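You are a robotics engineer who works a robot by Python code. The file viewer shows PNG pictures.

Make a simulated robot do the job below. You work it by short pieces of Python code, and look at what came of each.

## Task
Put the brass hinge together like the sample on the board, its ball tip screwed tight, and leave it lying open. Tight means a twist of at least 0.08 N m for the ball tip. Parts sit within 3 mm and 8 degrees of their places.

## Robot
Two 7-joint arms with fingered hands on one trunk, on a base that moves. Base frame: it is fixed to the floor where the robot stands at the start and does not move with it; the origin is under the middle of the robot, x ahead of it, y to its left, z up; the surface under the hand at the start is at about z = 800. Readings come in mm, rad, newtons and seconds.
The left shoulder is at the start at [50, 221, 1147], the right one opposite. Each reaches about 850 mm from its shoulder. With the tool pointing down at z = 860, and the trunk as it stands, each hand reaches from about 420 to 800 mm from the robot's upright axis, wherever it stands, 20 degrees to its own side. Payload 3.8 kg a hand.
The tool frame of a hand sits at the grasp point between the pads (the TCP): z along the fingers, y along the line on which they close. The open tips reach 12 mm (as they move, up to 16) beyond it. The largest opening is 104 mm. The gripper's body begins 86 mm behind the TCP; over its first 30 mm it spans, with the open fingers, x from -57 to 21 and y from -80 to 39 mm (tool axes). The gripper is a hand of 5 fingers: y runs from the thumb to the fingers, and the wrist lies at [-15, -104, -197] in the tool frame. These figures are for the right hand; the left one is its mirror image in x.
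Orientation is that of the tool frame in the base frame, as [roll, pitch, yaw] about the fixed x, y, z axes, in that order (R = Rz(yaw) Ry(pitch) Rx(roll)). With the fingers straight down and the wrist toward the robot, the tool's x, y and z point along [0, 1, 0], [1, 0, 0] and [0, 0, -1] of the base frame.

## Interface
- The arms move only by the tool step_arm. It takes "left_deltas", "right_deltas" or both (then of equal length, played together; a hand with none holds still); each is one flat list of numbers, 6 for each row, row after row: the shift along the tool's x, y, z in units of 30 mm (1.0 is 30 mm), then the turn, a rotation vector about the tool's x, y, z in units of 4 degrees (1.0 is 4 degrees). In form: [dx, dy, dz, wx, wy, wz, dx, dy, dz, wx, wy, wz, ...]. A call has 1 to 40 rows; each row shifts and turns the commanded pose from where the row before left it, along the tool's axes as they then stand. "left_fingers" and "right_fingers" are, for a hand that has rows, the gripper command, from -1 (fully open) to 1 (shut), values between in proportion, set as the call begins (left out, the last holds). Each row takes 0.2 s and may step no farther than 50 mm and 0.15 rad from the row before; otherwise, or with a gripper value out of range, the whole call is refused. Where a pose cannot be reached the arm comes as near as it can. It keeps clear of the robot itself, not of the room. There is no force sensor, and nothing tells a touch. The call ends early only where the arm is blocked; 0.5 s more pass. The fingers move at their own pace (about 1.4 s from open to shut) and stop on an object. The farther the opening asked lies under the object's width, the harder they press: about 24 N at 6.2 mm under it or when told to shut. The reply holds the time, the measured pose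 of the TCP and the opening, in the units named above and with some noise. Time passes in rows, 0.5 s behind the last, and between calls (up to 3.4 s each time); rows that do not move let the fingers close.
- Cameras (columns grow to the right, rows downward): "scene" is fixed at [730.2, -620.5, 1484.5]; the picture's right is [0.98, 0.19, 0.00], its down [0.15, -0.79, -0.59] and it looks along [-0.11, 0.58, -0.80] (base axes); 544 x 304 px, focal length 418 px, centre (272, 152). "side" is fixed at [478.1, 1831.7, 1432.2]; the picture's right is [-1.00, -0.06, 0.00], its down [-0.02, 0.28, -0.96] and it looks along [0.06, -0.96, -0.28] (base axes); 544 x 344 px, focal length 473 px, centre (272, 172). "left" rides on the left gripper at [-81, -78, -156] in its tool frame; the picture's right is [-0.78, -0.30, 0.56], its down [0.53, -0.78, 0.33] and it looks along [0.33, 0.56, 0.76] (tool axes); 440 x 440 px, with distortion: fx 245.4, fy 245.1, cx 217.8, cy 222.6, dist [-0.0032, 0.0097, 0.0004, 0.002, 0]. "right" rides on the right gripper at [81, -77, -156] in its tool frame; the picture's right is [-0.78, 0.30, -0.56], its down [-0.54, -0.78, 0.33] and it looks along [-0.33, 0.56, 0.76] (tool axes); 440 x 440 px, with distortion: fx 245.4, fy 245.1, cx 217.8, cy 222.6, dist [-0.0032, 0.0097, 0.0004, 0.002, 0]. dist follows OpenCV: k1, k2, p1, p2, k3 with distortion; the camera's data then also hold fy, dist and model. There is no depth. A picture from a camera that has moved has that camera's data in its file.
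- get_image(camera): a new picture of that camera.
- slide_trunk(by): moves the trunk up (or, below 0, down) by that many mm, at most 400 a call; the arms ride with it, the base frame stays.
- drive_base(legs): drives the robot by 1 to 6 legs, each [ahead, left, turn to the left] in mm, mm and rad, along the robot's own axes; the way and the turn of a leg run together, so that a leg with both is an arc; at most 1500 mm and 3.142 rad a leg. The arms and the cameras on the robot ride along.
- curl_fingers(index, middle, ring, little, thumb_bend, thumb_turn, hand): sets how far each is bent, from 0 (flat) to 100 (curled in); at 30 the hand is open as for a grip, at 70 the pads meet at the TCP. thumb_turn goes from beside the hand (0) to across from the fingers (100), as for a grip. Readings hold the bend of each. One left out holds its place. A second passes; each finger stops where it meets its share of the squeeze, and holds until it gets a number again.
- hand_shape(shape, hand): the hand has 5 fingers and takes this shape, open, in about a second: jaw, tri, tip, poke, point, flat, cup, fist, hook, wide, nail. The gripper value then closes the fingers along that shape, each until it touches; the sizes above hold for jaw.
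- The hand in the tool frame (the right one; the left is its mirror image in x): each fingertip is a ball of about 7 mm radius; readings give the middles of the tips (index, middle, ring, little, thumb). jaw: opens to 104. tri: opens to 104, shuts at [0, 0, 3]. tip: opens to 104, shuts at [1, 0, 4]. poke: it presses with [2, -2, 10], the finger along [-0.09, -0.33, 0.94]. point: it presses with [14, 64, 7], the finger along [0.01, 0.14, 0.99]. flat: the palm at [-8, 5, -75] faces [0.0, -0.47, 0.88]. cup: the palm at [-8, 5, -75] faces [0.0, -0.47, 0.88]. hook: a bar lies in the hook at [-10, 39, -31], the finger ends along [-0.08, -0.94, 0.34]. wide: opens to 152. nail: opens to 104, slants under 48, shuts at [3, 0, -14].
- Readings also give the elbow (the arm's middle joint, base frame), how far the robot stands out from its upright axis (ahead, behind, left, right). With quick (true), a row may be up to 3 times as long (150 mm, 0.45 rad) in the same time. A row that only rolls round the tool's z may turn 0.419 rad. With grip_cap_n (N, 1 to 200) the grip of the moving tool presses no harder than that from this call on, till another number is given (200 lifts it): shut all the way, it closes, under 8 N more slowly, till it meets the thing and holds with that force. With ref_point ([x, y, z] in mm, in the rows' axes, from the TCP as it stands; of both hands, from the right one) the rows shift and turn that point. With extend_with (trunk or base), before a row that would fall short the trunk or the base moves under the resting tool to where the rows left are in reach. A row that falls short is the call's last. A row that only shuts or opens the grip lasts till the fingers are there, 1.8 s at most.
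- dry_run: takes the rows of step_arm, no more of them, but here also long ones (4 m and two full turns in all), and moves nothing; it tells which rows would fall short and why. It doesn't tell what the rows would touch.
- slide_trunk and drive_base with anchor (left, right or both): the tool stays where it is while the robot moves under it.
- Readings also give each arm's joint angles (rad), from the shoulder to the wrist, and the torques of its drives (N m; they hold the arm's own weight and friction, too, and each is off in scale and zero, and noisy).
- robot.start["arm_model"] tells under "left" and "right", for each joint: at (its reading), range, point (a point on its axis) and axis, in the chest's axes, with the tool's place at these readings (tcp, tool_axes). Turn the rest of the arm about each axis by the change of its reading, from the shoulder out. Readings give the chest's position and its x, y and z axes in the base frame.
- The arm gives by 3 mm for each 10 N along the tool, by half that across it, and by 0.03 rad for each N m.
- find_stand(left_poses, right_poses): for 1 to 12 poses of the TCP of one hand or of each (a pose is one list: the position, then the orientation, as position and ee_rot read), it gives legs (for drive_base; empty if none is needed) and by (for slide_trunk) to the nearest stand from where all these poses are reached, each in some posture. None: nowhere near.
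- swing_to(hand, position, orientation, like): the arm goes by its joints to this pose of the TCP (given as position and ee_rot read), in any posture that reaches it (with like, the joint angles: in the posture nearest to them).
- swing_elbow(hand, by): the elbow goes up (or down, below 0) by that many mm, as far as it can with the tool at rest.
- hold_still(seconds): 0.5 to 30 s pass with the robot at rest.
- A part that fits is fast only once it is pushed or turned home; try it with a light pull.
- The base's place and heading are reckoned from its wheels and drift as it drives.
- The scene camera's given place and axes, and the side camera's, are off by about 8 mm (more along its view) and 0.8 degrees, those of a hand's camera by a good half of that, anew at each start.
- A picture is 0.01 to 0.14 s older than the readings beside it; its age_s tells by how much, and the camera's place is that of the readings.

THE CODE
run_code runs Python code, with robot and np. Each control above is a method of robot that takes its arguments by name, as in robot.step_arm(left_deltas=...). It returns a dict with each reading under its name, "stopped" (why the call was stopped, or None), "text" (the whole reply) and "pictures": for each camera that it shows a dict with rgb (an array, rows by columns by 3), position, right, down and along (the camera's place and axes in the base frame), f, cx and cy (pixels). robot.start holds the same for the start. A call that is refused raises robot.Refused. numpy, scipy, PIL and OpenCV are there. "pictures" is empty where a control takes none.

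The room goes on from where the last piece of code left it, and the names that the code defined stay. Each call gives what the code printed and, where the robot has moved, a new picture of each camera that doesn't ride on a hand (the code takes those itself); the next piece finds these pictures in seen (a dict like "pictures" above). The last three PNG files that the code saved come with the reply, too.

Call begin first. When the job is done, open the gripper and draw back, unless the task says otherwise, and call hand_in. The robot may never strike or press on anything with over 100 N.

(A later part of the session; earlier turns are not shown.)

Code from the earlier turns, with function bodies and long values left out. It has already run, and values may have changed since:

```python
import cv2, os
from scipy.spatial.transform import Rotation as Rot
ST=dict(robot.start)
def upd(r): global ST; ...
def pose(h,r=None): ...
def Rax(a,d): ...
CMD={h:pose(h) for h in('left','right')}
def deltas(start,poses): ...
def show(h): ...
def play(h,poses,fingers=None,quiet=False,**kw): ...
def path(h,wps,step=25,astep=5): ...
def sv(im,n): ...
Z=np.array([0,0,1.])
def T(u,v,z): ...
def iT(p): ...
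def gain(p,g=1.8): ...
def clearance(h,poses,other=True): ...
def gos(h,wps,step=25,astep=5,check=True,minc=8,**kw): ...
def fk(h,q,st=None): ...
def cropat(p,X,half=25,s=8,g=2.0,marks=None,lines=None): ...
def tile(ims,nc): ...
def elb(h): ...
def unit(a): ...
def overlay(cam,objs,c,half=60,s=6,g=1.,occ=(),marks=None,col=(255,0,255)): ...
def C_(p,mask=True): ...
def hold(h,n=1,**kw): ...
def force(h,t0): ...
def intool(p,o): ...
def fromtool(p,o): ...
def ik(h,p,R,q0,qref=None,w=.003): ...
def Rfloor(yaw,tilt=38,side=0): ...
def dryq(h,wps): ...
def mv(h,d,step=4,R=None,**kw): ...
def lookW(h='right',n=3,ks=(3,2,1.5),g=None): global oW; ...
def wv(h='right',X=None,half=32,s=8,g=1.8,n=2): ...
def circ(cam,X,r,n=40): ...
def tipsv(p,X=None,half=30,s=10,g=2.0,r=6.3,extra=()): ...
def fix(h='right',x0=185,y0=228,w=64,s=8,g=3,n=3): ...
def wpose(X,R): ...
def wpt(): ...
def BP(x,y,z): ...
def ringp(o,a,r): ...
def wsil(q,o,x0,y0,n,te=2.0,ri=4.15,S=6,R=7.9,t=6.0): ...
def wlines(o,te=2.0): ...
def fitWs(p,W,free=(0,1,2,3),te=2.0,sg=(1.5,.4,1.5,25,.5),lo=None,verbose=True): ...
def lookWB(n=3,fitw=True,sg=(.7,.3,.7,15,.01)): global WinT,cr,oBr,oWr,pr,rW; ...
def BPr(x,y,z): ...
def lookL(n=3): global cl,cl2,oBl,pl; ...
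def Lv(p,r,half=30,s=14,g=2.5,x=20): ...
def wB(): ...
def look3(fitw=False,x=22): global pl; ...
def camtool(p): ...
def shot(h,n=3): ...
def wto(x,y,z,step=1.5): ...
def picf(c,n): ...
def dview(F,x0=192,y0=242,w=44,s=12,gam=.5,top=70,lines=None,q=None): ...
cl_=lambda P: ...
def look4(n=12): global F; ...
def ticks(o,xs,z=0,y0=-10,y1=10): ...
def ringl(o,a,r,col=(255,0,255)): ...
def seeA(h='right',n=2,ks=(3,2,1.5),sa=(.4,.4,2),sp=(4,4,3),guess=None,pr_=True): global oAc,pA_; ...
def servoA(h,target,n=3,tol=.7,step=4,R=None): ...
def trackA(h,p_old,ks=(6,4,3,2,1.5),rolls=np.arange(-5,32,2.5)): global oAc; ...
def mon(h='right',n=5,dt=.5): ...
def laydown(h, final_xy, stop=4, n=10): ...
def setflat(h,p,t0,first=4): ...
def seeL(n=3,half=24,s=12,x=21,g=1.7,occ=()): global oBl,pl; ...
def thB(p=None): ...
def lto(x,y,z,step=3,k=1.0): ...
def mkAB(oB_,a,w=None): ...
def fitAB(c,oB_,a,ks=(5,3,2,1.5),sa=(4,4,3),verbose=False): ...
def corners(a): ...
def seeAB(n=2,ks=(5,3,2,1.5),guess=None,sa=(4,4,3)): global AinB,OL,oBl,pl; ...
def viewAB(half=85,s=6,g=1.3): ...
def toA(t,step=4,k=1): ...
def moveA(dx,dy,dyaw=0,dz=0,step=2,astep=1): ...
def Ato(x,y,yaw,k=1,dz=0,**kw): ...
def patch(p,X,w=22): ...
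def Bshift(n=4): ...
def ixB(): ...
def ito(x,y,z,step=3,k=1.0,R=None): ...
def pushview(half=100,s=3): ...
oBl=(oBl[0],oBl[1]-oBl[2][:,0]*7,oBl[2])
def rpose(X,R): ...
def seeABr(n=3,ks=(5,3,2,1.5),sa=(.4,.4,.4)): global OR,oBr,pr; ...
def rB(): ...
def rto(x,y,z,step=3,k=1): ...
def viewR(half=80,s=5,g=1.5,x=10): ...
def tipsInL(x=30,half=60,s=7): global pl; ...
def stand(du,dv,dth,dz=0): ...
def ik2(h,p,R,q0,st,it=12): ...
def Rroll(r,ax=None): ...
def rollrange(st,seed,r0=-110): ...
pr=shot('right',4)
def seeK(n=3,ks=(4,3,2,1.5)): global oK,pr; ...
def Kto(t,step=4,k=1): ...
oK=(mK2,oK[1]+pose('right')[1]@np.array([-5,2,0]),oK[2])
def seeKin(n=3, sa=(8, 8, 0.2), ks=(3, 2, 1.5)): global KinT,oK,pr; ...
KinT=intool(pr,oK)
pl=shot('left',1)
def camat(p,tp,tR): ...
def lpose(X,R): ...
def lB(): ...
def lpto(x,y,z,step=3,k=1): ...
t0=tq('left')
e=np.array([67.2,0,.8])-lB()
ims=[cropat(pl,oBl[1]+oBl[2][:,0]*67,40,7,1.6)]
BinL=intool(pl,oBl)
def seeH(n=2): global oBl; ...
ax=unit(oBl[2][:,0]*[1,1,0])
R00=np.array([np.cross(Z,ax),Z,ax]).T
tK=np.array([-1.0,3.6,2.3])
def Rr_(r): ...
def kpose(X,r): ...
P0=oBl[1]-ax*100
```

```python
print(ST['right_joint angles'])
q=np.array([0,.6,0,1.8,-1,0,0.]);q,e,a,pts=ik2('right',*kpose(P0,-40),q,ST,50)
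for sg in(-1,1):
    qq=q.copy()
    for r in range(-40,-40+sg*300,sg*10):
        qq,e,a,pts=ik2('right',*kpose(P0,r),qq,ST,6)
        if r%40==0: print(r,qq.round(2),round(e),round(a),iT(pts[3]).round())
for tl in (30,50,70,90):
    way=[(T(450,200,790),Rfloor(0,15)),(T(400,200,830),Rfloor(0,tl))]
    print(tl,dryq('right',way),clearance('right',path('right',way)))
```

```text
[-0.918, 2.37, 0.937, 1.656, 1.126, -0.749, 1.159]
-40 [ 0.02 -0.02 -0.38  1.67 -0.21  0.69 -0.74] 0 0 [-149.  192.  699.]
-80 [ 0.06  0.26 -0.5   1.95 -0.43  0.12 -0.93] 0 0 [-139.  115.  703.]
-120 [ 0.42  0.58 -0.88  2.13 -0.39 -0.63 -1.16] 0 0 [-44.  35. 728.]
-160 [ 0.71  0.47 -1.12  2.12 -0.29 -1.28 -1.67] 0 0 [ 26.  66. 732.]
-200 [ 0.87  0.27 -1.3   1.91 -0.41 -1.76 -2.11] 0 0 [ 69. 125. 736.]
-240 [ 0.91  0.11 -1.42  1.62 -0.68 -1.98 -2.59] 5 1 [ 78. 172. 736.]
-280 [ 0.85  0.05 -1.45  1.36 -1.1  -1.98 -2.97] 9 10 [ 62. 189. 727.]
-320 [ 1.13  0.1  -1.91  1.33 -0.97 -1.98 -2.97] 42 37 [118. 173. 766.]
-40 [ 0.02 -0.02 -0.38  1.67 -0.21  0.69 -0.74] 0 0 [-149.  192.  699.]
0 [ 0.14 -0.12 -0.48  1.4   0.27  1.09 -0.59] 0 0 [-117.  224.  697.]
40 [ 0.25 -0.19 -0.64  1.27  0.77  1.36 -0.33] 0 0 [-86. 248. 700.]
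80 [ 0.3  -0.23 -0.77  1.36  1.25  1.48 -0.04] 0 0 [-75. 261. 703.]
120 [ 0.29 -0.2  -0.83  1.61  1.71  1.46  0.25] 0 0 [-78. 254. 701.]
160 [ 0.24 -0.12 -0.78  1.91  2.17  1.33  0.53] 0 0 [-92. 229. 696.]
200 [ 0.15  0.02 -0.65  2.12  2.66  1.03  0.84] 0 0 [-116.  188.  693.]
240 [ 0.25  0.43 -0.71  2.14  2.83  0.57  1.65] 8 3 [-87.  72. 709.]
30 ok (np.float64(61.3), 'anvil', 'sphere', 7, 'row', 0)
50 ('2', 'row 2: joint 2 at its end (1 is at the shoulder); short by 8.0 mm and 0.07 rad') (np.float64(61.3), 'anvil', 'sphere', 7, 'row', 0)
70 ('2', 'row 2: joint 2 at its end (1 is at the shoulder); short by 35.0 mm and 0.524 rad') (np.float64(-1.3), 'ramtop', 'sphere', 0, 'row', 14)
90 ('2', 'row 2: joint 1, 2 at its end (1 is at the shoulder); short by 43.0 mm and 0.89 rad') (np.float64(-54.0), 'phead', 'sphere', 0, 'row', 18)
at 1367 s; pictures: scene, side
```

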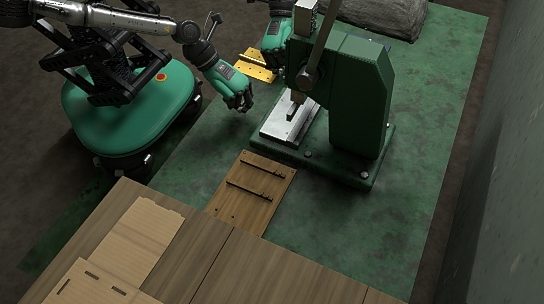

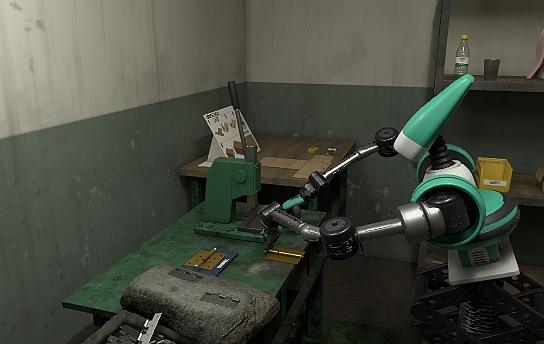

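```python
print(iT(Rfloor(0,-90)[:,2]).round(2),iT(Rfloor(0,-90)[:,1]).round(2))
for tl in (-30,-50,-70,-90):
    way=[(T(450,200,770),Rfloor(0,-15)),(T(420,200,800),Rfloor(0,tl))]
    print(tl,dryq('right',way),clearance('right',path('right',way)))
way=[(T(450,200,770),Rfloor(0,-15)),(T(420,200,800),Rfloor(0,-50)),(T(380,220,790),Rr_(-30)),(T(345,300,720),Rr_(-60)),kpose(P0,-90)]
print(dryq('right',way),clearance('right',path('right',way)))
for sg in(-1,1):
    w2=way+[kpose(P0,-90+sg*a) for a in range(20,301,20)]
    print('   ',sg,dryq('right',w2))
```

```text
[ 1. -0. -0.] [ 0. -0.  1.]
-30 ok (np.float64(65.6), 'anvil', 'sphere', 7, 'row', 0)
-50 ok (np.float64(65.6), 'anvil', 'sphere', 7, 'row', 0)
-70 ok (np.float64(65.6), 'anvil', 'sphere', 7, 'row', 0)
-90 ok (np.float64(62.4), 'green', 'sphere', 9, 'row', 18)
('4, 5', 'row 4: joint 1, 2 at its end (1 is at the shoulder); short by 24.0 mm and 0.105 rad') (np.float64(65.6), 'anvil', 'sphere', 7, 'row', 0)
    -1 ('4, 5, 6, 7, 8, 9, 10, 11, 12, 13, 14, 15, 16, 17, 18, 19, 20', 'row 4: joint 1, 2 at its end (1 is at the shoulder); short by 24.0 mm and 0.105 rad')
    1 ('4, 5, 6, 7, 8, 9, 10, 11, 12, 13, 14, 15, 16, 17, 18, 19, 20', 'row 4: joint 1, 2 at its end (1 is at the shoulder); short by 24.0 mm and 0.105 rad')
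at 1367 s; pictures: scene, side
```

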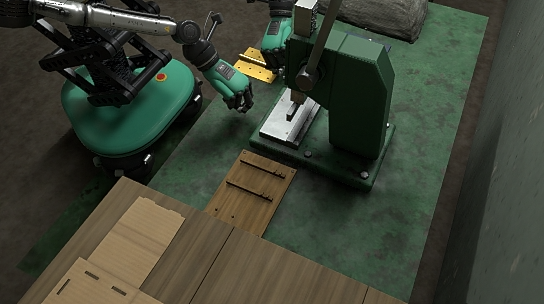

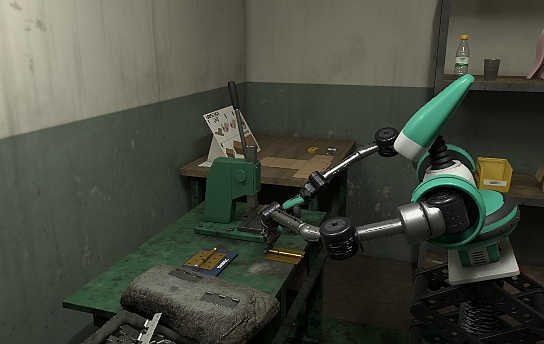

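```python
gos('right',[(T(460,200,750),Rfloor(0,-15)),(T(450,200,780),Rfloor(0,-45))],step=12,astep=3,quiet=True);elb('right')
upd(robot.swing_elbow(hand='right',by=-280));elb('right');show('right');seeKin()
way=[(T(410,205,790),Rfloor(0,-70)),(T(370,220,780),Rr_(-30)),(T(340,300,720),Rr_(-60)),kpose(P0,-90)]
print(dryq('right',way),clearance('right',path('right',way)))
for sg in(-1,1):
    w2=way+[kpose(P0,-90+sg*a) for a in range(20,321,20)]
    print('   ',sg,dryq('right',w2))
```

```text
right shoulder [-79. 175. 984.] elbow [  97.  -57. 1022.] wrist [236. 185. 847.] arm clearance (173.7, 'green')
right shoulder [-79. 175. 983.] elbow [ 81. -72. 983.] wrist [236. 185. 847.] arm clearance (173.2, 'green')
right pos [484.3  76.8 780.3] err [-2.13   0.083  0.3  ] aerr [ 0.053 -0.025  0.229] w 9.3 q [-1.117  2.059  1.021  2.169 -0.284 -1.101  1.958] t 1371.6
  ball in tool [-1.8  3.4  2.6] axis [-0.091  0.054  0.994] w 9.3 [[7.5, 11.2, 4.3], [-8.8, 11.9, 3.3], [-0.3, -9.3, 2.0]]
('3, 4', 'row 3: joint 1, 2 at its end (1 is at the shoulder); short by 35.0 mm and 0.175 rad') (np.float64(78.6), 'green', 'sphere', 9, 'row', 9)
    -1 ('3, 4, 5, 6, 7, 8, 9, 10, 11, 12, 13, 14, 15, 16, 17, 18, 19, 20', 'row 3: joint 1, 2 at its end (1 is at the shoulder); short by 35.0 mm and 0.175 rad')
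    1 ('3, 4, 5, 6, 7, 8, 9, 10, 11, 12, 13, 14, 15, 16, 17, 18, 19, 20', 'row 3: joint 1, 2 at its end (1 is at the shoulder); short by 35.0 mm and 0.175 rad')
at 1372 s; pictures: scene, side
```

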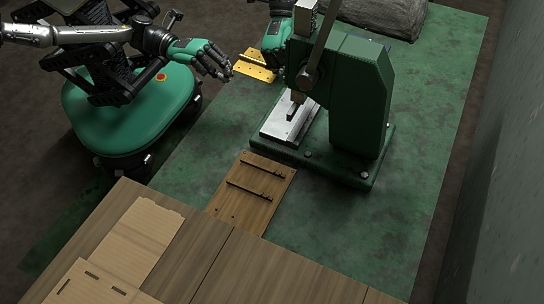

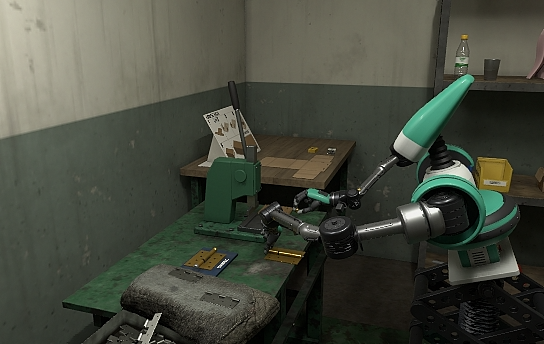

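```python
q0=np.array(ST['right_joint angles'])
for nm,(P,R) in {'same':CMD['right'],'back':(T(380,130,820),Rfloor(0,-60)),'back2':(T(400,100,860),Rr_(-20))}.items():
  for seed in ([1.9,1.1,-2.1,2.1,-.3,-1.1,1.9],[.8,.6,-1.2,2.,0,-.5,.5],[.3,.3,-.5,2,.5,.5,0]):
    q1,e,a,pts=ik2('right',P,R,seed,ST,40)
    ps=[fk('right',q0+(q1-q0)*s) for s in np.linspace(0,1,21)]
    tp_=np.array([iT(x[0]) for x in ps]);el=np.array([iT(x[2][3]) for x in ps])
    print(nm,q1.round(2),round(e),'tcp range',tp_.min(0).round(),tp_.max(0).round(),'elbow end',el[-1].round(),clearance('right',[(x[0],x[1]) for x in ps])[:2])
```

```text
same [ 1.67  1.14 -1.74  2.17 -0.31 -1.06  1.79] 0 tcp range [407. -46. 759.] [454. 200. 814.] elbow end [ 63. -79. 940.] (np.float64(69.5), 'wood')
same [ 0.53  0.74 -0.44  2.17 -0.29 -0.85  1.01] 0 tcp range [393. -57. 739.] [453. 200. 806.] elbow end [-15. -12. 766.] (np.float64(60.6), 'wood')
same [ 0.35  0.07 -0.06  2.17 -0.08 -0.73  0.14] 0 tcp range [ 334. -124.  681.] [453. 200. 804.] elbow end [-53. 156. 691.] (np.float64(35.4), 'wood')
back [ 1.58  1.51 -1.81  2.38 -0.84 -1.06  2.08] 0 tcp range [380.   2. 780.] [450. 200. 832.] elbow end [ -38. -115.  960.] (np.float64(94.5), 'green')
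back [-0.05  0.77  0.03  2.38 -0.71 -0.52  1.35] 0 tcp range [375.  19. 780.] [450. 200. 820.] elbow end [-135.  -30.  779.] (np.float64(94.5), 'green')
back [ 0.03  0.1   0.19  2.38  0.36 -0.38 -0.17] 0 tcp range [324. -55. 718.] [450. 200. 820.] elbow end [-145.  141.  698.] (np.float64(62.1), 'wood')
back2 [ 1.52  1.43 -1.83  2.05 -1.53 -1.25  2.25] 0 tcp range [400. -46. 780.] [459. 200. 871.] elbow end [ -18. -111.  948.] (np.float64(94.5), 'green')
back2 [ 0.15  0.11  0.31  2.05 -0.7   0.5   0.64] 0 tcp range [374. -74. 780.] [458. 200. 860.] elbow end [-110.  134.  693.] (np.float64(76.2), 'wood')
back2 [ 0.06  0.55  0.11  2.05  0.44  0.44 -0.28] 0 tcp range [386.  -3. 745.] [450. 200. 860.] elbow end [-125.   20.  737.] (np.float64(91.8), 'green')
at 1372 s; pictures: none, as the robot has not moved
```

```python
P,R=T(380,130,820),Rfloor(0,-60)
r=upd(robot.swing_to(hand='right',position=[float(a) for a in P],orientation=[float(a) for a in Rot.from_matrix(R).as_euler('xyz')],like=[-.05,.77,.03,2.38,-.71,-.52,1.35]))
CMD['right']=pose('right');elb('right');show('right');seeKin()
way=[(T(365,200,780),Rr_(-30)),(T(340,300,720),Rr_(-60)),kpose(P0,-90)]
print(dryq('right',way),clearance('right',path('right',way)))
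for sg in(-1,1):
    w2=way+[kpose(P0,-90+sg*a) for a in range(20,321,20)]
    print('   ',sg,dryq('right',w2))
sv(overlay(C_(pr,False),[oK],oK[1],30,8,1.8),'a.png')
```

```text
right shoulder [-81. 174. 984.] elbow [ -87. -102.  884.] wrist [156. 114. 829.] arm clearance (222.8, 'green')
right pos [399.8  28.  821.2] err [0. 0. 0.] aerr [0. 0. 0.] w 10.2 q [ 0.01   1.25  -0.159  2.372 -0.86  -0.836  1.845] t 1374.7
  ball in tool [-2.1  3.2  2.8] axis [-0.066  0.035  0.997] w 10.2 [[9.7, 11.4, 3.7], [-8.8, 11.9, 3.3], [0.1, -8.7, 1.9]]
ok (np.float64(82.2), 'green', 'sphere', 9, 'row', 10)
    -1 ('13, 14, 15, 16, 17, 18, 19', 'row 13: joint 6, 7 at its end (1 is at the shoulder); short by 1.0 mm and 0.332 rad')
    1 ('12, 13, 14, 15, 16, 17, 18, 19', 'row 12: joint 7 at its end (1 is at the shoulder); short by 1.0 mm and 0.279 rad')
at 1375 s; pictures: scene, side, a.png
```

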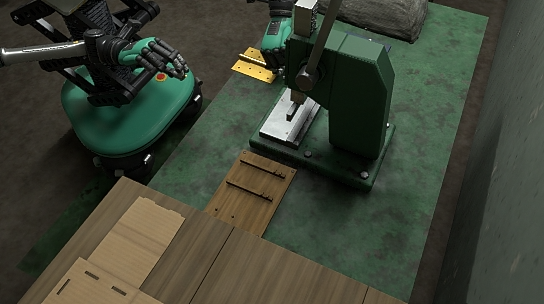

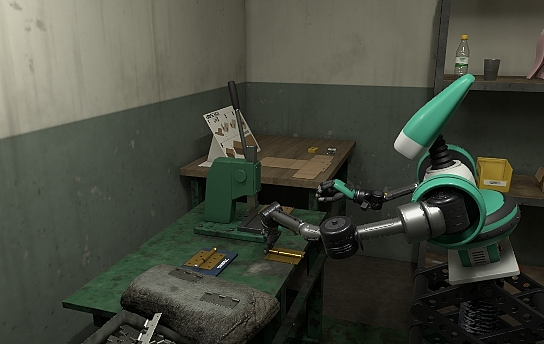

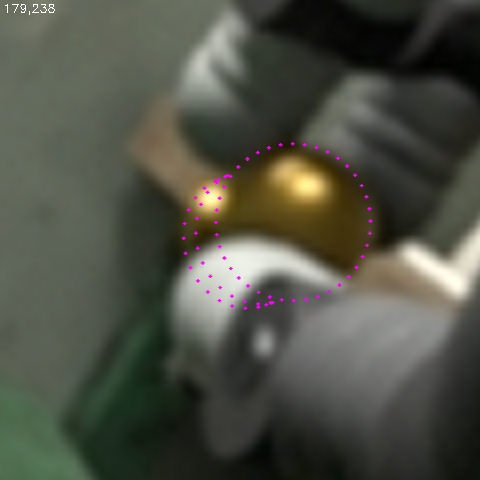

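```python
gos('right',way,step=12,astep=3,check=False,quiet=True);elb('right');show('right')
seeH(3);pr=shot('right',3);oK=fromtool(pr,KinT)
sv(tile([cv2.resize(pl['rgb'],None,fx=2,fy=2),cv2.resize(gain(pr,1.5)['rgb'],None,fx=2,fy=2)],2),'a.png')
sv(tile([cropat(pl,oBl[1]-ax*85,45,10,1.6),cropat(pr,oBl[1]-ax*85,45,10,2)],2),'b.png')
```

```text
right shoulder [-81. 174. 984.] elbow [-141.  117.  703.] wrist [142. 286. 690.] arm clearance (191.0, 'green')
right pos [430.5 283.5 675.7] err [ 1.358  1.334 -0.496] aerr [ 0.011 -0.16  -0.302] w 9.9 q [ 0.054  0.243 -0.492  2.002 -2.145  0.086  0.639] t 1382.5
  B p [442.69 382.9  677.  ] yaw -1.83 pitch 0.10 roll -0.39
  A in B [ 0.47 -0.15  0.75] washer [23.85  0.05] | lead corners: washer end [20.96  8.07] B2 end [-26.09   7.45]
  tcp in A [67.5 -1.6  4.9] tips [[66.2, -13.6, 0.7], [54.4, 1.2, 63.1], [68.5, 11.3, 2.1]] w 13.4
at 1384 s; pictures: scene, side, a.png, b.png
```

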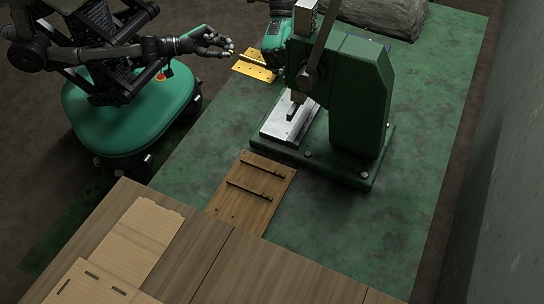

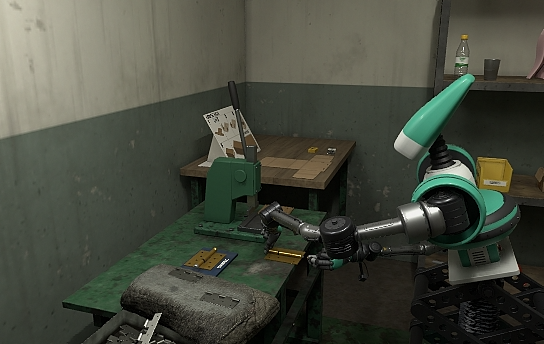

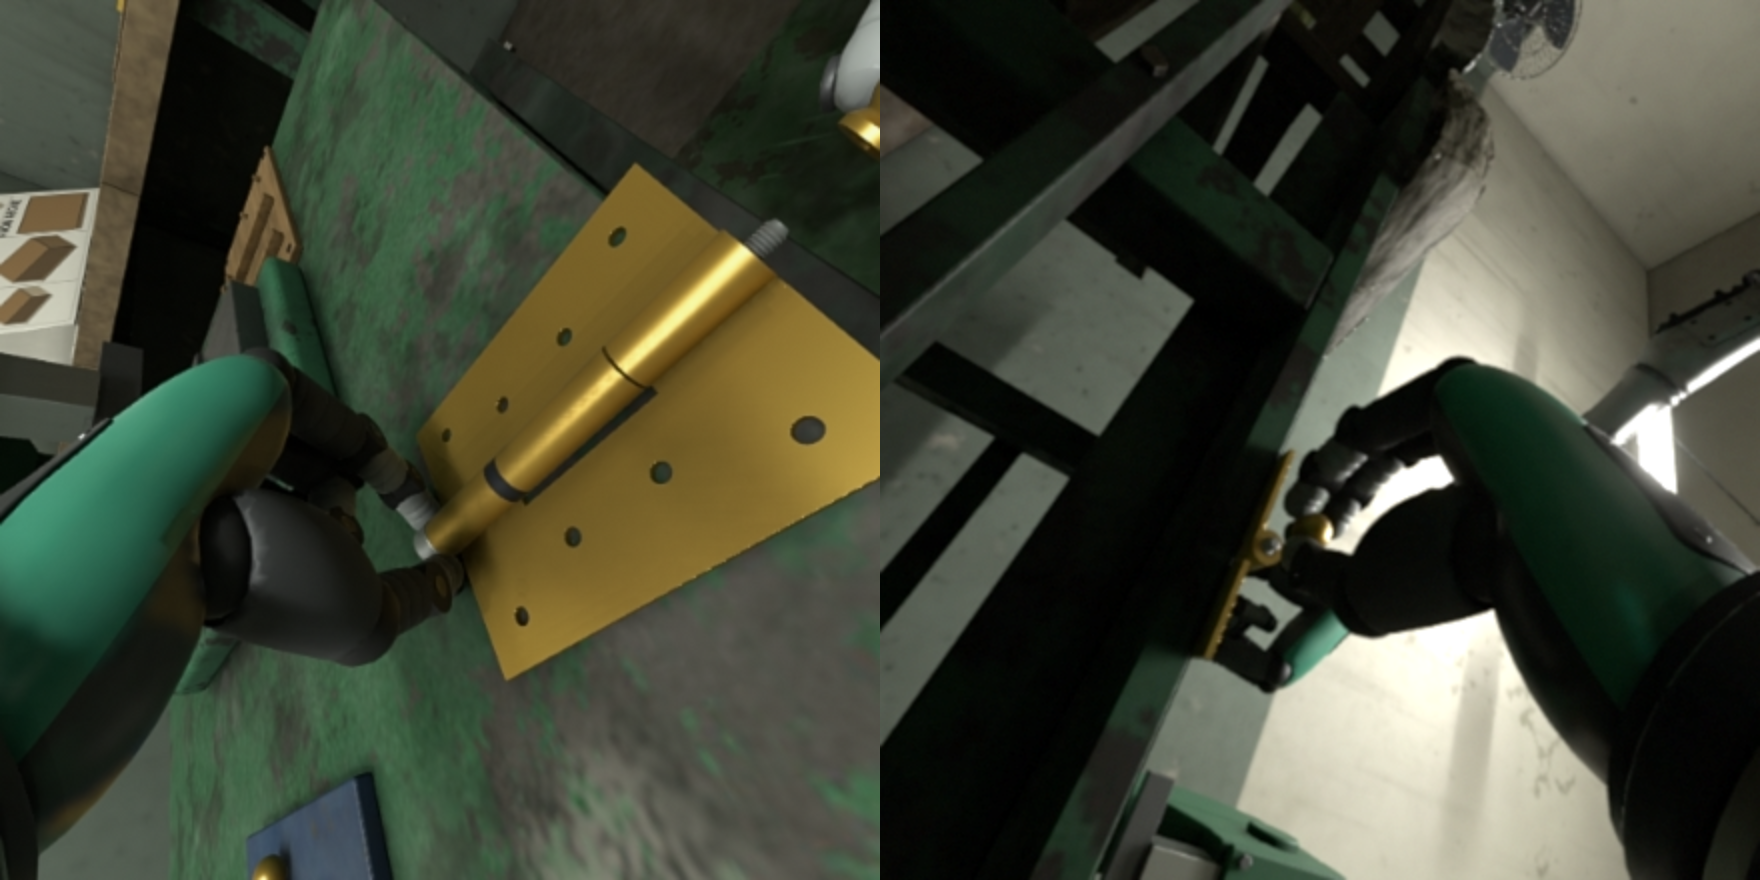

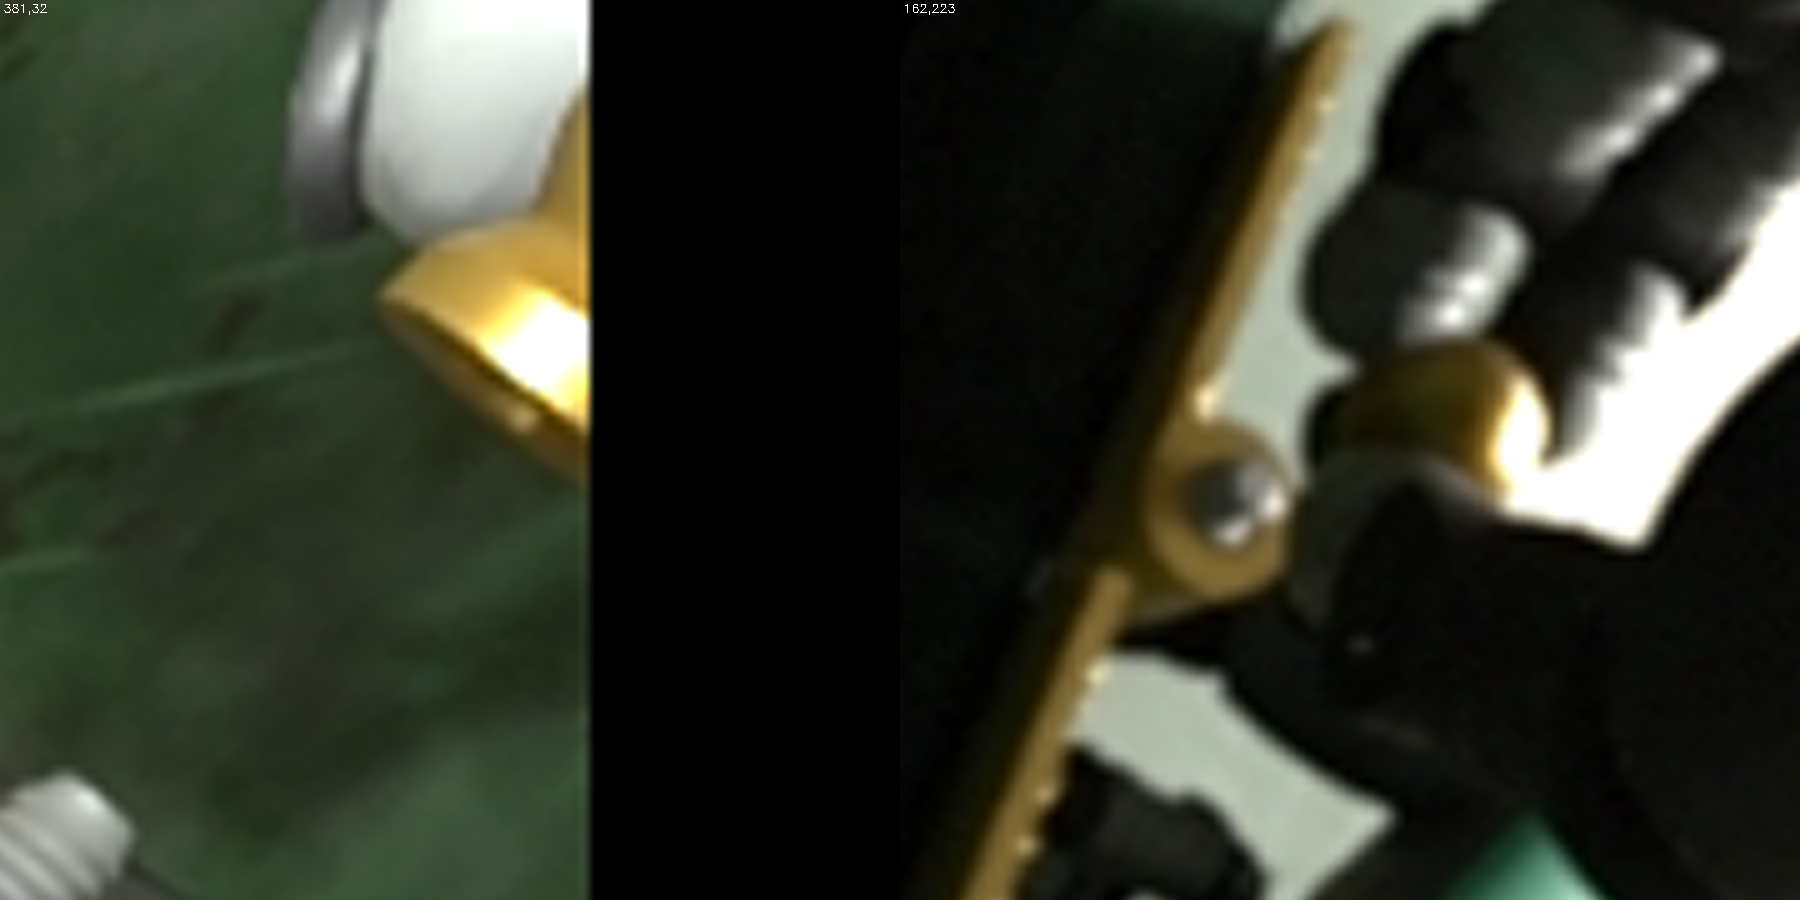

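```python
ax=unit(oBl[2][:,0]*[1,1,0]);R00=np.array([np.cross(Z,ax),Z,ax]).T
ROLL=-90
def rollposes(X0,X1,r0,r1,da=10):
    n=max(1,int(np.ceil(abs(r1-r0)/da)));return [kpose(X0+(X1-X0)*(i+1)/n,r0+(r1-r0)*(i+1)/n) for i in range(n)]
KX=CMD['right'][0]+CMD['right'][1]@tK
ps=rollposes(KX,KX+ax*6,-90,-250);print(dryq('right',ps),clearance('right',ps))
play('right',ps,quiet=True);ROLL=-250;KX=KX+ax*6;elb('right');show('right')
KX=KX+ax*6;gos('right',[kpose(KX,ROLL)],step=2,check=False,quiet=True)
seeH(3);oBr=oBl;seeABr(ks=(8,6,4,3,2,1.5));oK=fromtool(pr,KinT)
sv(tile([cv2.resize(pl['rgb'],None,fx=2,fy=2),overlay(C_(pr,False),OR+[oK],oK[1],110,4,1.5)],2),'a.png')
sv(tile([cropat(pl,oBl[1]-ax*77,45,10,1.6),cropat(pr,oBl[1]-ax*77,45,10,2)],2),'b.png')
```

```text
('3, 4, 5, 6, 7, 8, 9, 10, 11, 12, 13, 14, 15, 16', "row 3: the arm would meet the robot's body; short by 0.0 mm and 0.122 rad") (np.float64(77.9), 'green', 'sphere', 9, 'row', 15)
right shoulder [-81. 174. 984.] elbow [-159.  173.  701.] wrist [143. 301. 732.] arm clearance (195.6, 'green')
right pos [430.4 281.  676.3] err [-6.399 -5.795 -3.067] aerr [130.403 -40.022   0.149] w 9.7 q [-0.007  0.044 -0.422  2.103 -2.857  0.456  0.833] t 1385.5
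  B p [442.75 382.89 676.97] yaw -1.86 pitch 0.09 roll -0.35
  A in B [ 0.51 -0.15  0.76] washer [23.86  0.07] | lead corners: washer end [21.    8.07] B2 end [-26.04   7.45]
  tcp in A [67.6 -1.7  4.8] tips [[66.2, -13.6, 0.7], [54.5, 1.2, 63.1], [68.5, 11.2, 2.1]] w 13.8
  B(r) p [443.41 380.81 677.39] yaw -3.10 pitch 0.18 roll -0.26
  A in B [ 0.54 -0.28  0.82] washer [23.75  0.  ] pinch in B [-90.5  -4.2   0.4] tips [[-91.1, 3.7, -12.0], [-91.3, -11.7, 3.0]] w 10.8
at 1388 s; pictures: scene, side, a.png, b.png
```

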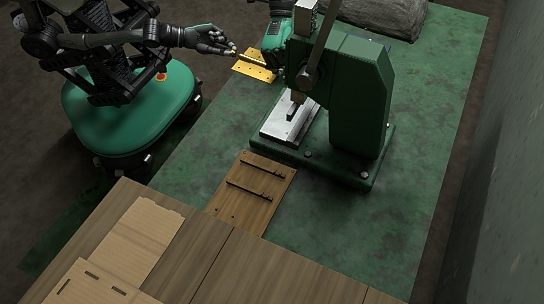

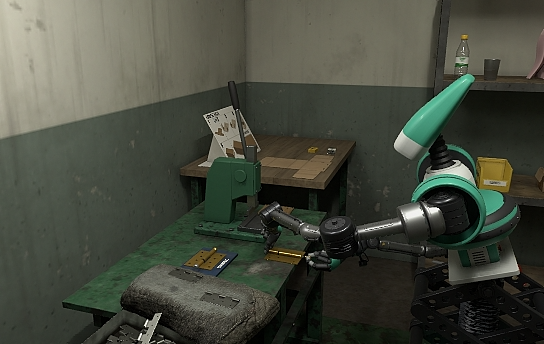

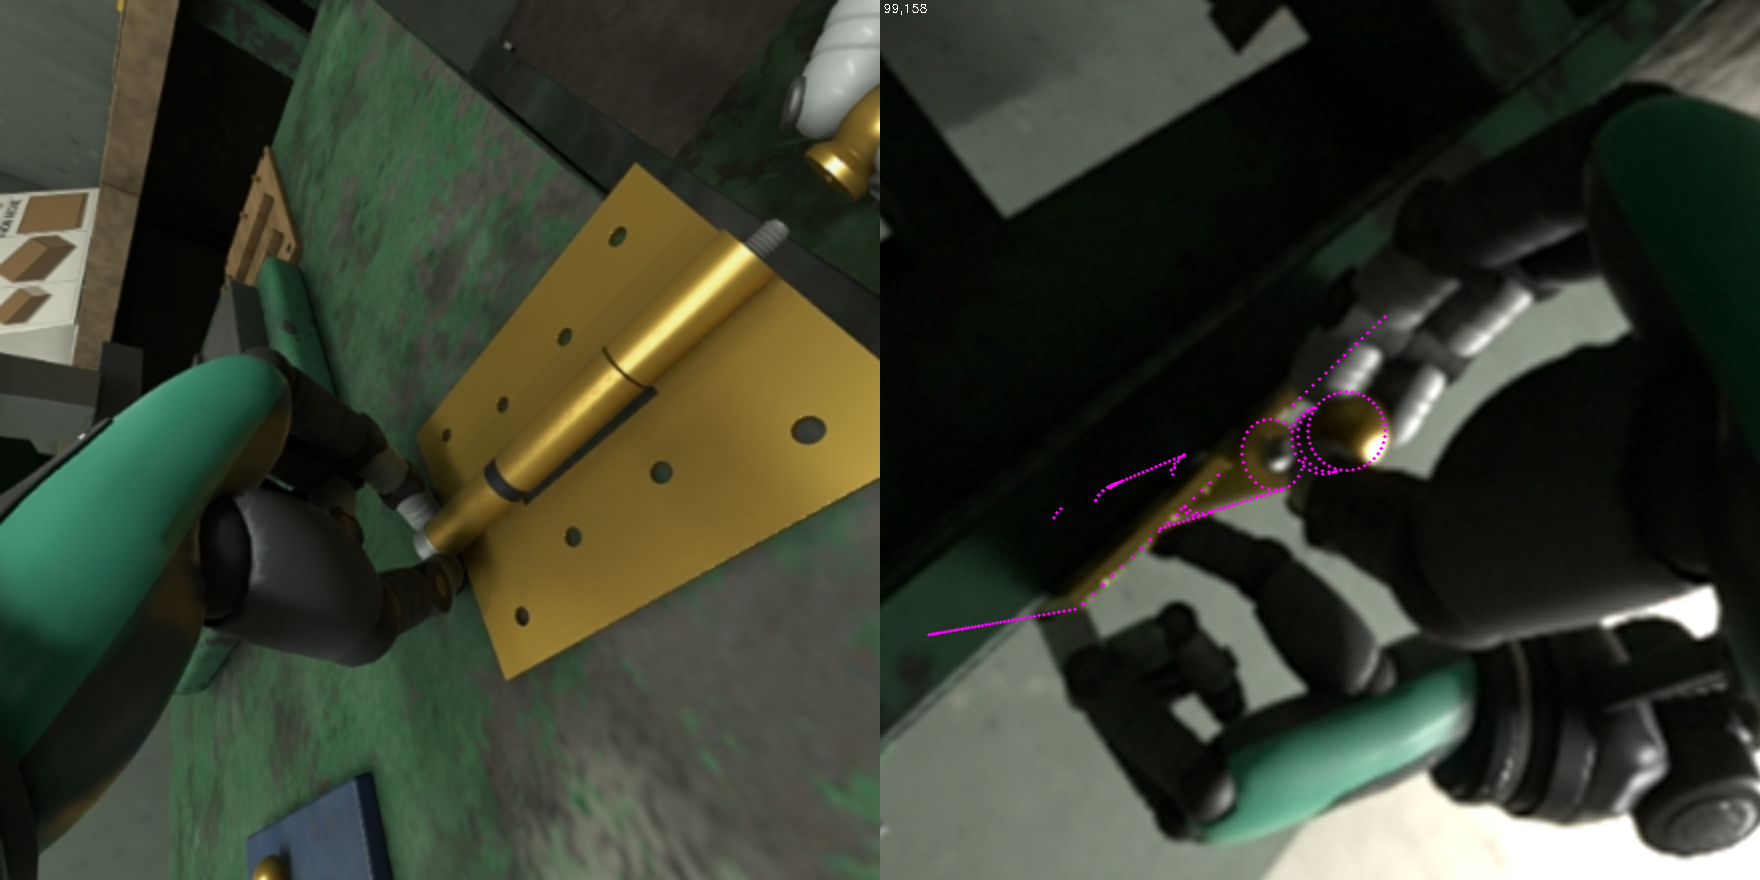

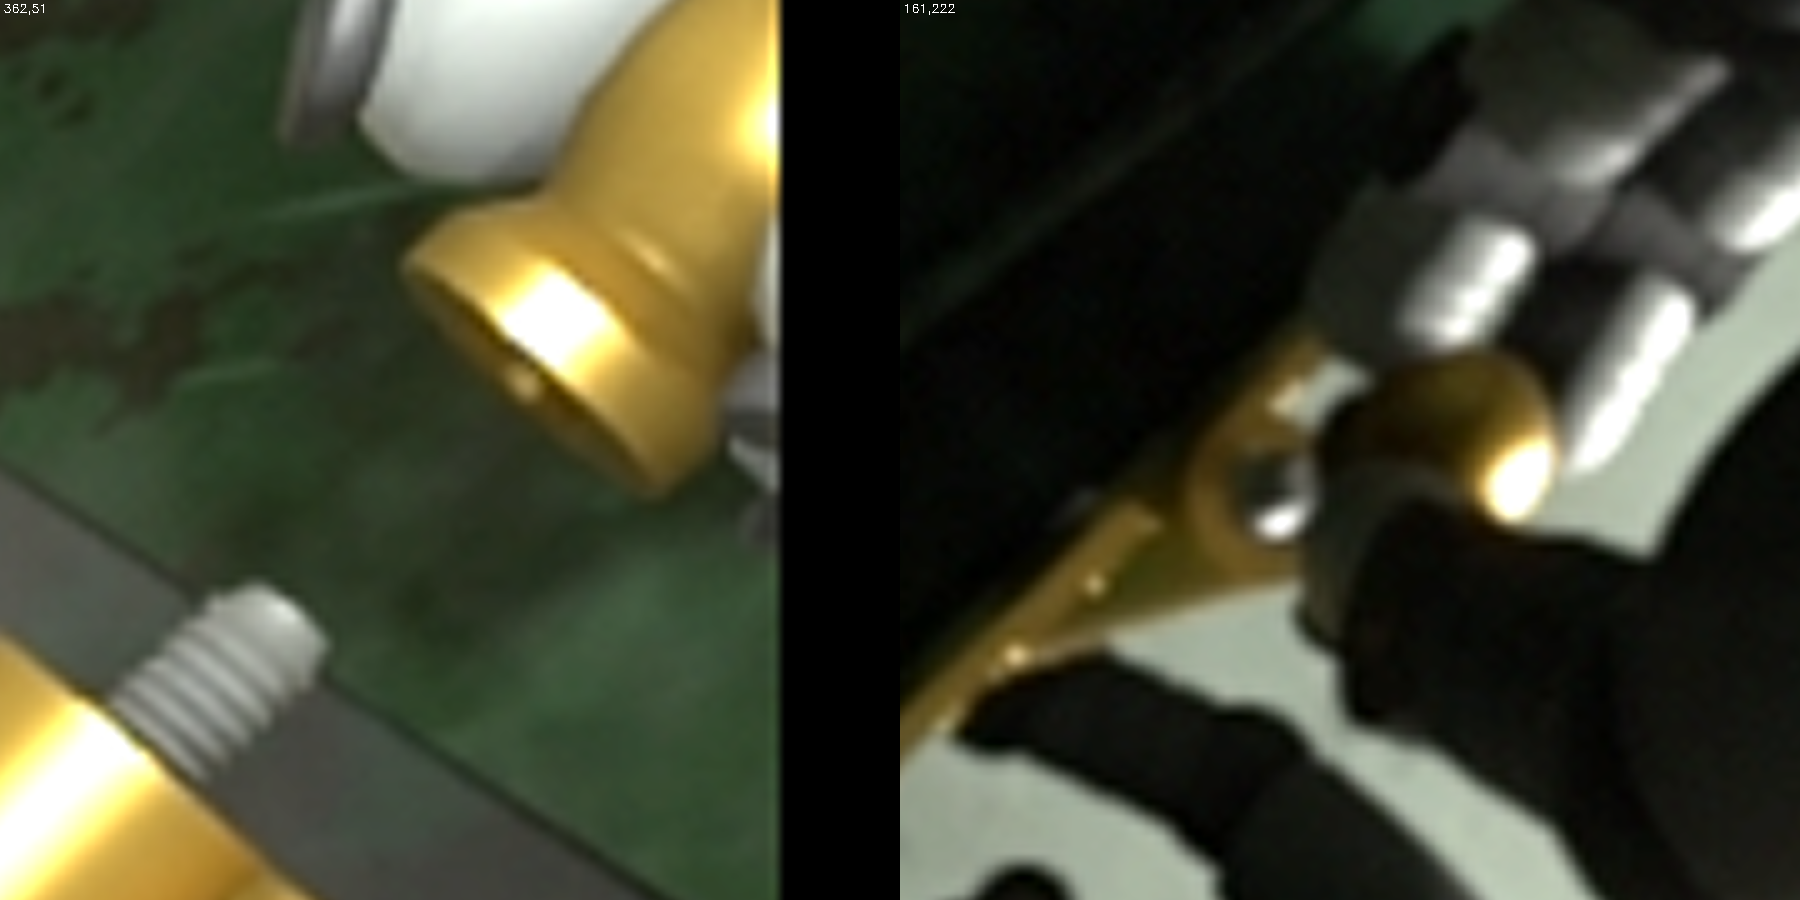

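```python
_play0=play if '_play0' not in globals() else _play0
def play(h,poses,fingers=None,quiet=False,**kw):
    r=_play0(h,poses,fingers=fingers,quiet=quiet,**kw)
    p,R=pose(h);c,C=CMD[h];ea=np.degrees(np.linalg.norm(Rot.from_matrix(R@C.T).as_rotvec()))
    if np.linalg.norm(p-c)>9 or ea>3.5:
        print('!! off by',np.linalg.norm(p-c).round(1),round(ea,1),r['text'][-300:]);CMD[h]=(p,R);raise Exception('row fell short')
    return r
CMD['right']=pose('right')
def rollnow():
    M=R00.T@pose('right')[1];return np.degrees(np.arctan2(M[1,0],M[0,0])),np.degrees(np.arccos(M[2,2]))
print(rollnow(),ST['right_joint angles'])
ROLL=rollnow()[0];KX=pose('right')[0]+pose('right')[1]@tK;print((KX-oBl[1])@oBl[2])
KX0=oBl[1]-ax*92
for end in (60,120,180,240):
    ps=rollposes(KX,KX0,ROLL,end,da=(end-ROLL)/39);print(end,dryq('right',ps),clearance('right',ps))
print(robot.dry_run(right_deltas=deltas(CMD['right'],rollposes(KX,KX0,ROLL,240,da=(240-ROLL)/39)))['text'][:900])
```

```text
(np.float64(-113.70712438750483), np.float64(0.3789063753608814)) [0.014, 0.035, -0.415, 2.091, -2.854, 0.475, 0.833]
[-91.044   0.199  -0.173]
60 ok (np.float64(75.1), 'green', 'sphere', 9, 'row', 38)
120 ('23, 33, 34, 35, 36, 37, 38, 39', "row 23: the arm would meet the robot's body; short by 0.0 mm and 0.105 rad") (np.float64(74.8), 'green', 'sphere', 9, 'row', 32)
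180 ('18, 26, 27, 28, 29, 30, 31, 32, 33, 34, 35, 36, 37, 38, 39', "row 18: the arm would meet the robot's body; short by 0.0 mm and 0.052 rad") (np.float64(74.6), 'green', 'sphere', 9, 'row', 24)
240 ('21, 22, 23, 24, 25, 26, 27, 28, 29, 30, 31, 32, 33, 34, 35, 36, 37, 38, 39', 'row 21: joint 7 at its end (1 is at the shoulder); short by 0.0 mm and 0.052 rad') (np.float64(74.5), 'green', 'sphere', 9, 'row', 20)
right hand would fall short: row 21, 22, 23, 24, 25, 26, 27, 28, 29, 30, 31, 32, 33, 34, 35, 36, 37, 38, 39 (row 21: joint 7 at its end (1 is at the shoulder); short by 0.0 mm and 0.052 rad; another posture of the arm reaches the last pose; with extend_with the robot looks for a place from which the rows are in reach)
right fingertips at the last pose, as now bent (base frame): [[442.0, 283.0, 665.0], [444.0, 292.0, 680.0], [377.0, 307.0, 701.0], [373.0, 313.0, 712.0], [437.0, 271.0, 682.0]]
at 1388 s; pictures: scene, side
```

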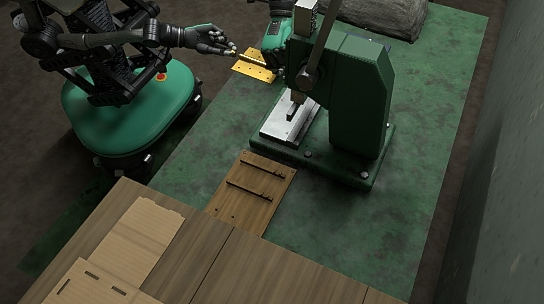

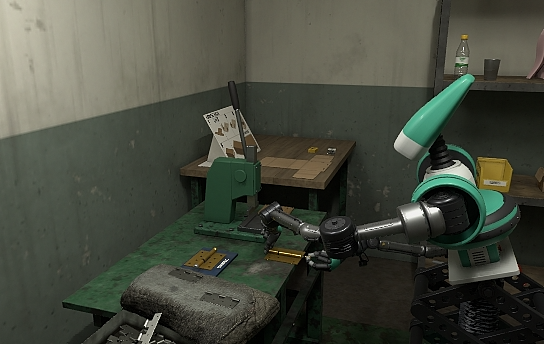

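```python
KB=oBl[1]-ax*125
ps=rollposes(KX,KB,ROLL,-92,da=3);print(dryq('right',ps))
assert dryq('right',ps)=='ok'
play('right',ps,quiet=True);show('right');elb('right');ROLL=-92;KX=KB
q0=np.array(ST['right_joint angles'])
def simswing(q1):
    ps=[fk('right',q0+(q1-q0)*s) for s in np.linspace(0,1,21)]
    tp_=np.array([iT(x[0]) for x in ps]);el=np.array([iT(x[2][3]) for x in ps])
    print('  ',q1.round(2),'tcp range',tp_.min(0).round(),tp_.max(0).round(),'elbow end',el[-1].round(),clearance('right',[(x[0],x[1]) for x in ps])[:2])
for r in (-110,-130,-150):
    for seed in ([.42,.58,-.88,2.13,-.39,-.63,-1.16],[.7,.9,-1.2,2.13,-.39,-.9,-1.16]):
        q1,e,a=ik('right',*kpose(KB+Z*20,r),seed);print(r,round(e,1),end='');simswing(q1)
```

```text
ok
right pos [405.9 289.3 676.3] err [2.042 0.672 0.199] aerr [-0.063 -0.327  0.216] w 10.6 q [-0.017  0.279 -0.51   2.073 -2.475  0.075  0.92 ] t 1390.1
right shoulder [-81. 174. 984.] elbow [-161.  107.  709.] wrist [116. 285. 694.] arm clearance (216.3, 'green')
-110 0.0   [ 0.26  0.57 -0.8   2.22 -0.48 -0.51 -1.05] tcp range [315. 373. 676.] [329. 387. 745.] elbow end [-84.  35. 725.] (np.float64(79.9), 'other hand')
-110 0.0   [ 0.5   0.71 -1.02  2.22 -0.63 -0.62 -0.71] tcp range [315. 383. 676.] [324. 402. 762.] elbow end [-33.   2. 751.] (np.float64(80.7), 'other hand')
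-130 0.0   [ 0.46  0.59 -0.95  2.26 -0.36 -0.87 -1.32] tcp range [315. 366. 676.] [341. 389. 781.] elbow end [-38.  32. 731.] (np.float64(59.8), 'other hand')
-130 0.0   [ 0.7   0.7  -1.18  2.26 -0.38 -0.95 -1.08] tcp range [315. 383. 676.] [336. 403. 798.] elbow end [ 11.   8. 760.] (np.float64(59.3), 'other hand')
-150 0.0   [ 0.57  0.5  -1.04  2.24 -0.33 -1.2  -1.61] tcp range [315. 354. 676.] [350. 388. 803.] elbow end [-10.  56. 724.] (np.float64(43.5), 'other hand')
-150 0.0   [ 0.82  0.59 -1.26  2.24 -0.27 -1.26 -1.4 ] tcp range [315. 383. 676.] [348. 399. 820.] elbow end [ 41.  33. 757.] (np.float64(39.6), 'other hand')
at 1390 s; pictures: scene, side
```

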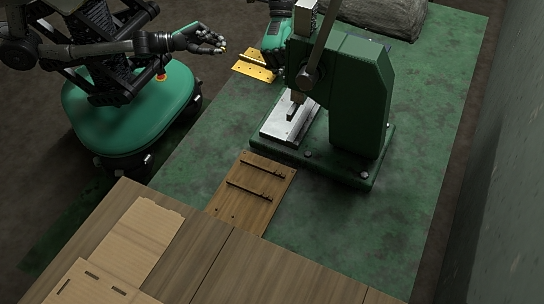

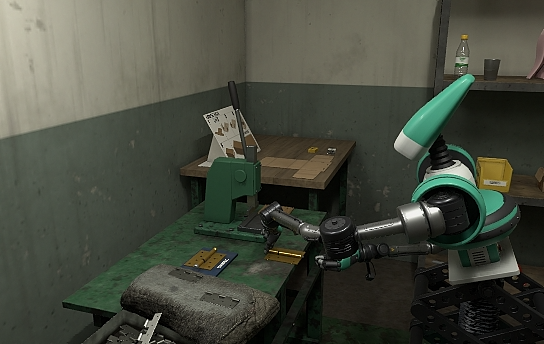

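```python
P,R=kpose(KB+Z*20,-110)
r=upd(robot.swing_to(hand='right',position=[float(a) for a in P],orientation=[float(a) for a in Rot.from_matrix(R).as_euler('xyz')],like=[.5,.71,-1.02,2.22,-.63,-.62,-.71]))
CMD['right']=(P,R);show('right');elb('right');ROLL=-110;KX=KB+Z*20
for da in (22,12):
  for lo in (-230,-260):
    ps=rollposes(KX,KX0,ROLL,lo,da=da);print(da,lo,dryq('right',ps),end=' | ')
    for hi in (0,40,70):
        p2=ps+rollposes(KX0,KX0,lo,hi,da=da)
        print(hi,dryq('right',p2) if len(p2)<=40 else 'long',end='; ')
    print()
```

```text
Traceback (most recent call last):
  File "code261", line 3, in <module>
    r=upd(robot.swing_to(hand='right',position=[float(a) for a in P],orientation=[float(a) for a in Rot.from_matrix(R).as_euler('xyz')],like=[.5,.71,-1.02,2.22,-.63,-.62,-.71]))
          ~~~~~~~~~~~~~~^^^^^^^^^^^^^^^^^^^^^^^^^^^^^^^^^^^^^^^^^^^^^^^^^^^^^^^^^^^^^^^^^^^^^^^^^^^^^^^^^^^^^^^^^^^^^^^^^^^^^^^^^^^^^^^^^^^^^^^^^^^^^^^^^^^^^^^^^^^^^^^^^^^^^^^^
Refused: it found no way there; nothing moved
at 1390 s; pictures: scene, side
```

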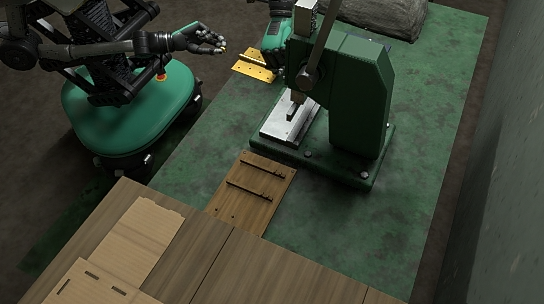

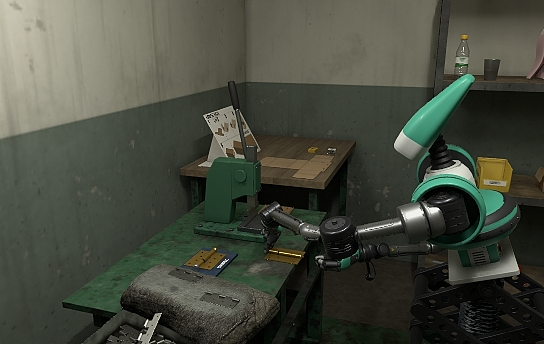

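```python
done=False
for d,r,seed in [(T(0,-40,50),-100,[.42,.58,-.88,2.13,-.39,-.63,-1.16]),(T(0,-80,70),-110,[.42,.58,-.88,2.13,-.39,-.63,-1.16]),(T(10,-100,90),-130,[.5,.7,-.9,2.13,-.39,-.63,-1.16]),(T(10,-100,90),-90,[.3,.7,-.7,2.1,-.5,-.5,-1.])]:
    P,R=kpose(KB+d,r);q1,e,a=ik('right',P,R,seed);simswing(q1)
    try:
        upd(robot.swing_to(hand='right',position=[float(a) for a in P],orientation=[float(a) for a in Rot.from_matrix(R).as_euler('xyz')],like=[float(a) for a in q1]))
        CMD['right']=(P,R);ROLL=r;KX=KB+d;done=True;break
    except robot.Refused as e: print('refused',e)
show('right');elb('right')
def survey():
  for da in (22,14):
    for lo in (-230,-260):
        ps=rollposes(KX,KX0,ROLL,lo,da=da);print(da,lo,dryq('right',ps),end=' | ')
        for hi in (0,40,70):
            p2=ps+rollposes(KX0,KX0,lo,hi,da=da)
            print(hi,dryq('right',p2) if len(p2)<=40 else 'long',end='; ')
        print()
if done: survey()
```

```text
[ 0.12  0.64 -0.59  2.31 -0.38 -0.33 -0.97] tcp range [315. 340. 676.] [326. 383. 743.] elbow end [-114.   14.  740.] (np.float64(96.2), 'other hand')
refused it found no way there; nothing moved
   [ 0.2   0.89 -0.59  2.43 -0.28 -0.49 -0.96] tcp range [315. 303. 676.] [331. 383. 770.] elbow end [-87. -43. 787.] (np.float64(98.4), 'other hand')
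refused it found no way there; nothing moved
   [ 0.59  1.07 -0.82  2.49 -0.05 -0.81 -1.15] tcp range [317. 284. 676.] [351. 383. 820.] elbow end [-25. -72. 834.] (np.float64(78.0), 'other hand')
refused it found no way there; nothing moved
   [-0.    0.77 -0.33  2.37 -0.3  -0.16 -0.75] tcp range [317. 283. 676.] [330. 383. 766.] elbow end [-130.  -23.  772.] (np.float64(106.9), 'green')
refused it found no way there; nothing moved
right pos [405.9 289.3 676.3] err [2.042 0.672 0.199] aerr [-0.063 -0.327  0.216] w 10.6 q [-0.017  0.279 -0.51   2.073 -2.475  0.075  0.92 ] t 1390.1
right shoulder [-81. 174. 984.] elbow [-161.  107.  709.] wrist [116. 285. 694.] arm clearance (216.3, 'green')
at 1390 s; pictures: scene, side
```

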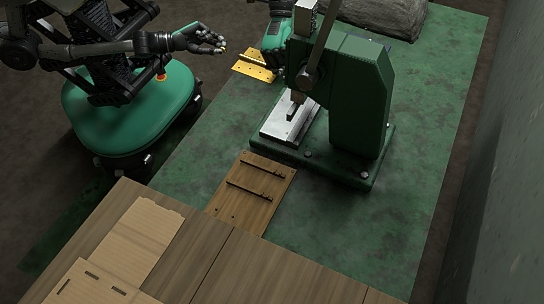

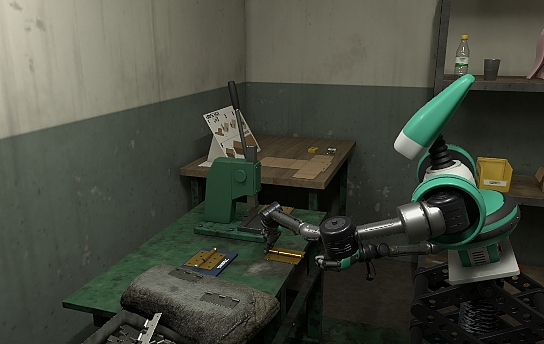

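```python
way=[kpose(KB+T(20,-100,50),-92),kpose(KB+T(40,-190,110),-92)]
ps=path('right',way,12,3);print(dryq('right',ps),clearance('right',ps));assert dryq('right',ps)=='ok'
play('right',ps,quiet=True);show('right');elb('right');KX=KB+T(40,-190,110)
q0=np.array(ST['right_joint angles'])
for r in (-110,-130):
    for seed in ([.5,.9,-.9,2.13,-.39,-.63,-1.16],):
        q1,e,a=ik('right',*kpose(KX+T(0,20,0),r),seed);print(r,round(e,1),end='');simswing(q1)
```

```text
ok (np.float64(100.6), 'green', 'sphere', 8, 'row', 8)
right pos [393.7  95.  787.7] err [0.381 0.251 1.599] aerr [-0.069 -0.384  0.331] w 10.0 q [-0.12   1.054 -0.021  2.309 -1.902 -0.042  1.173] t 1394.6
right shoulder [-81. 174. 984.] elbow [-121.  -80.  842.] wrist [155.  95. 805.] arm clearance (210.8, 'green')
-110 0.0   [ 0.09  1.24 -0.22  2.4  -0.09 -0.29 -0.74] tcp range [355. 194. 787.] [362. 213. 812.] elbow end [ -80. -100.  878.] (np.float64(114.3), 'green')
-130 0.0   [ 0.64  1.39 -0.73  2.46  0.11 -0.56 -1.01] tcp range [355. 194. 787.] [371. 229. 845.] elbow end [ -40. -110.  921.] (np.float64(108.3), 'green')
at 1395 s; pictures: scene, side
```

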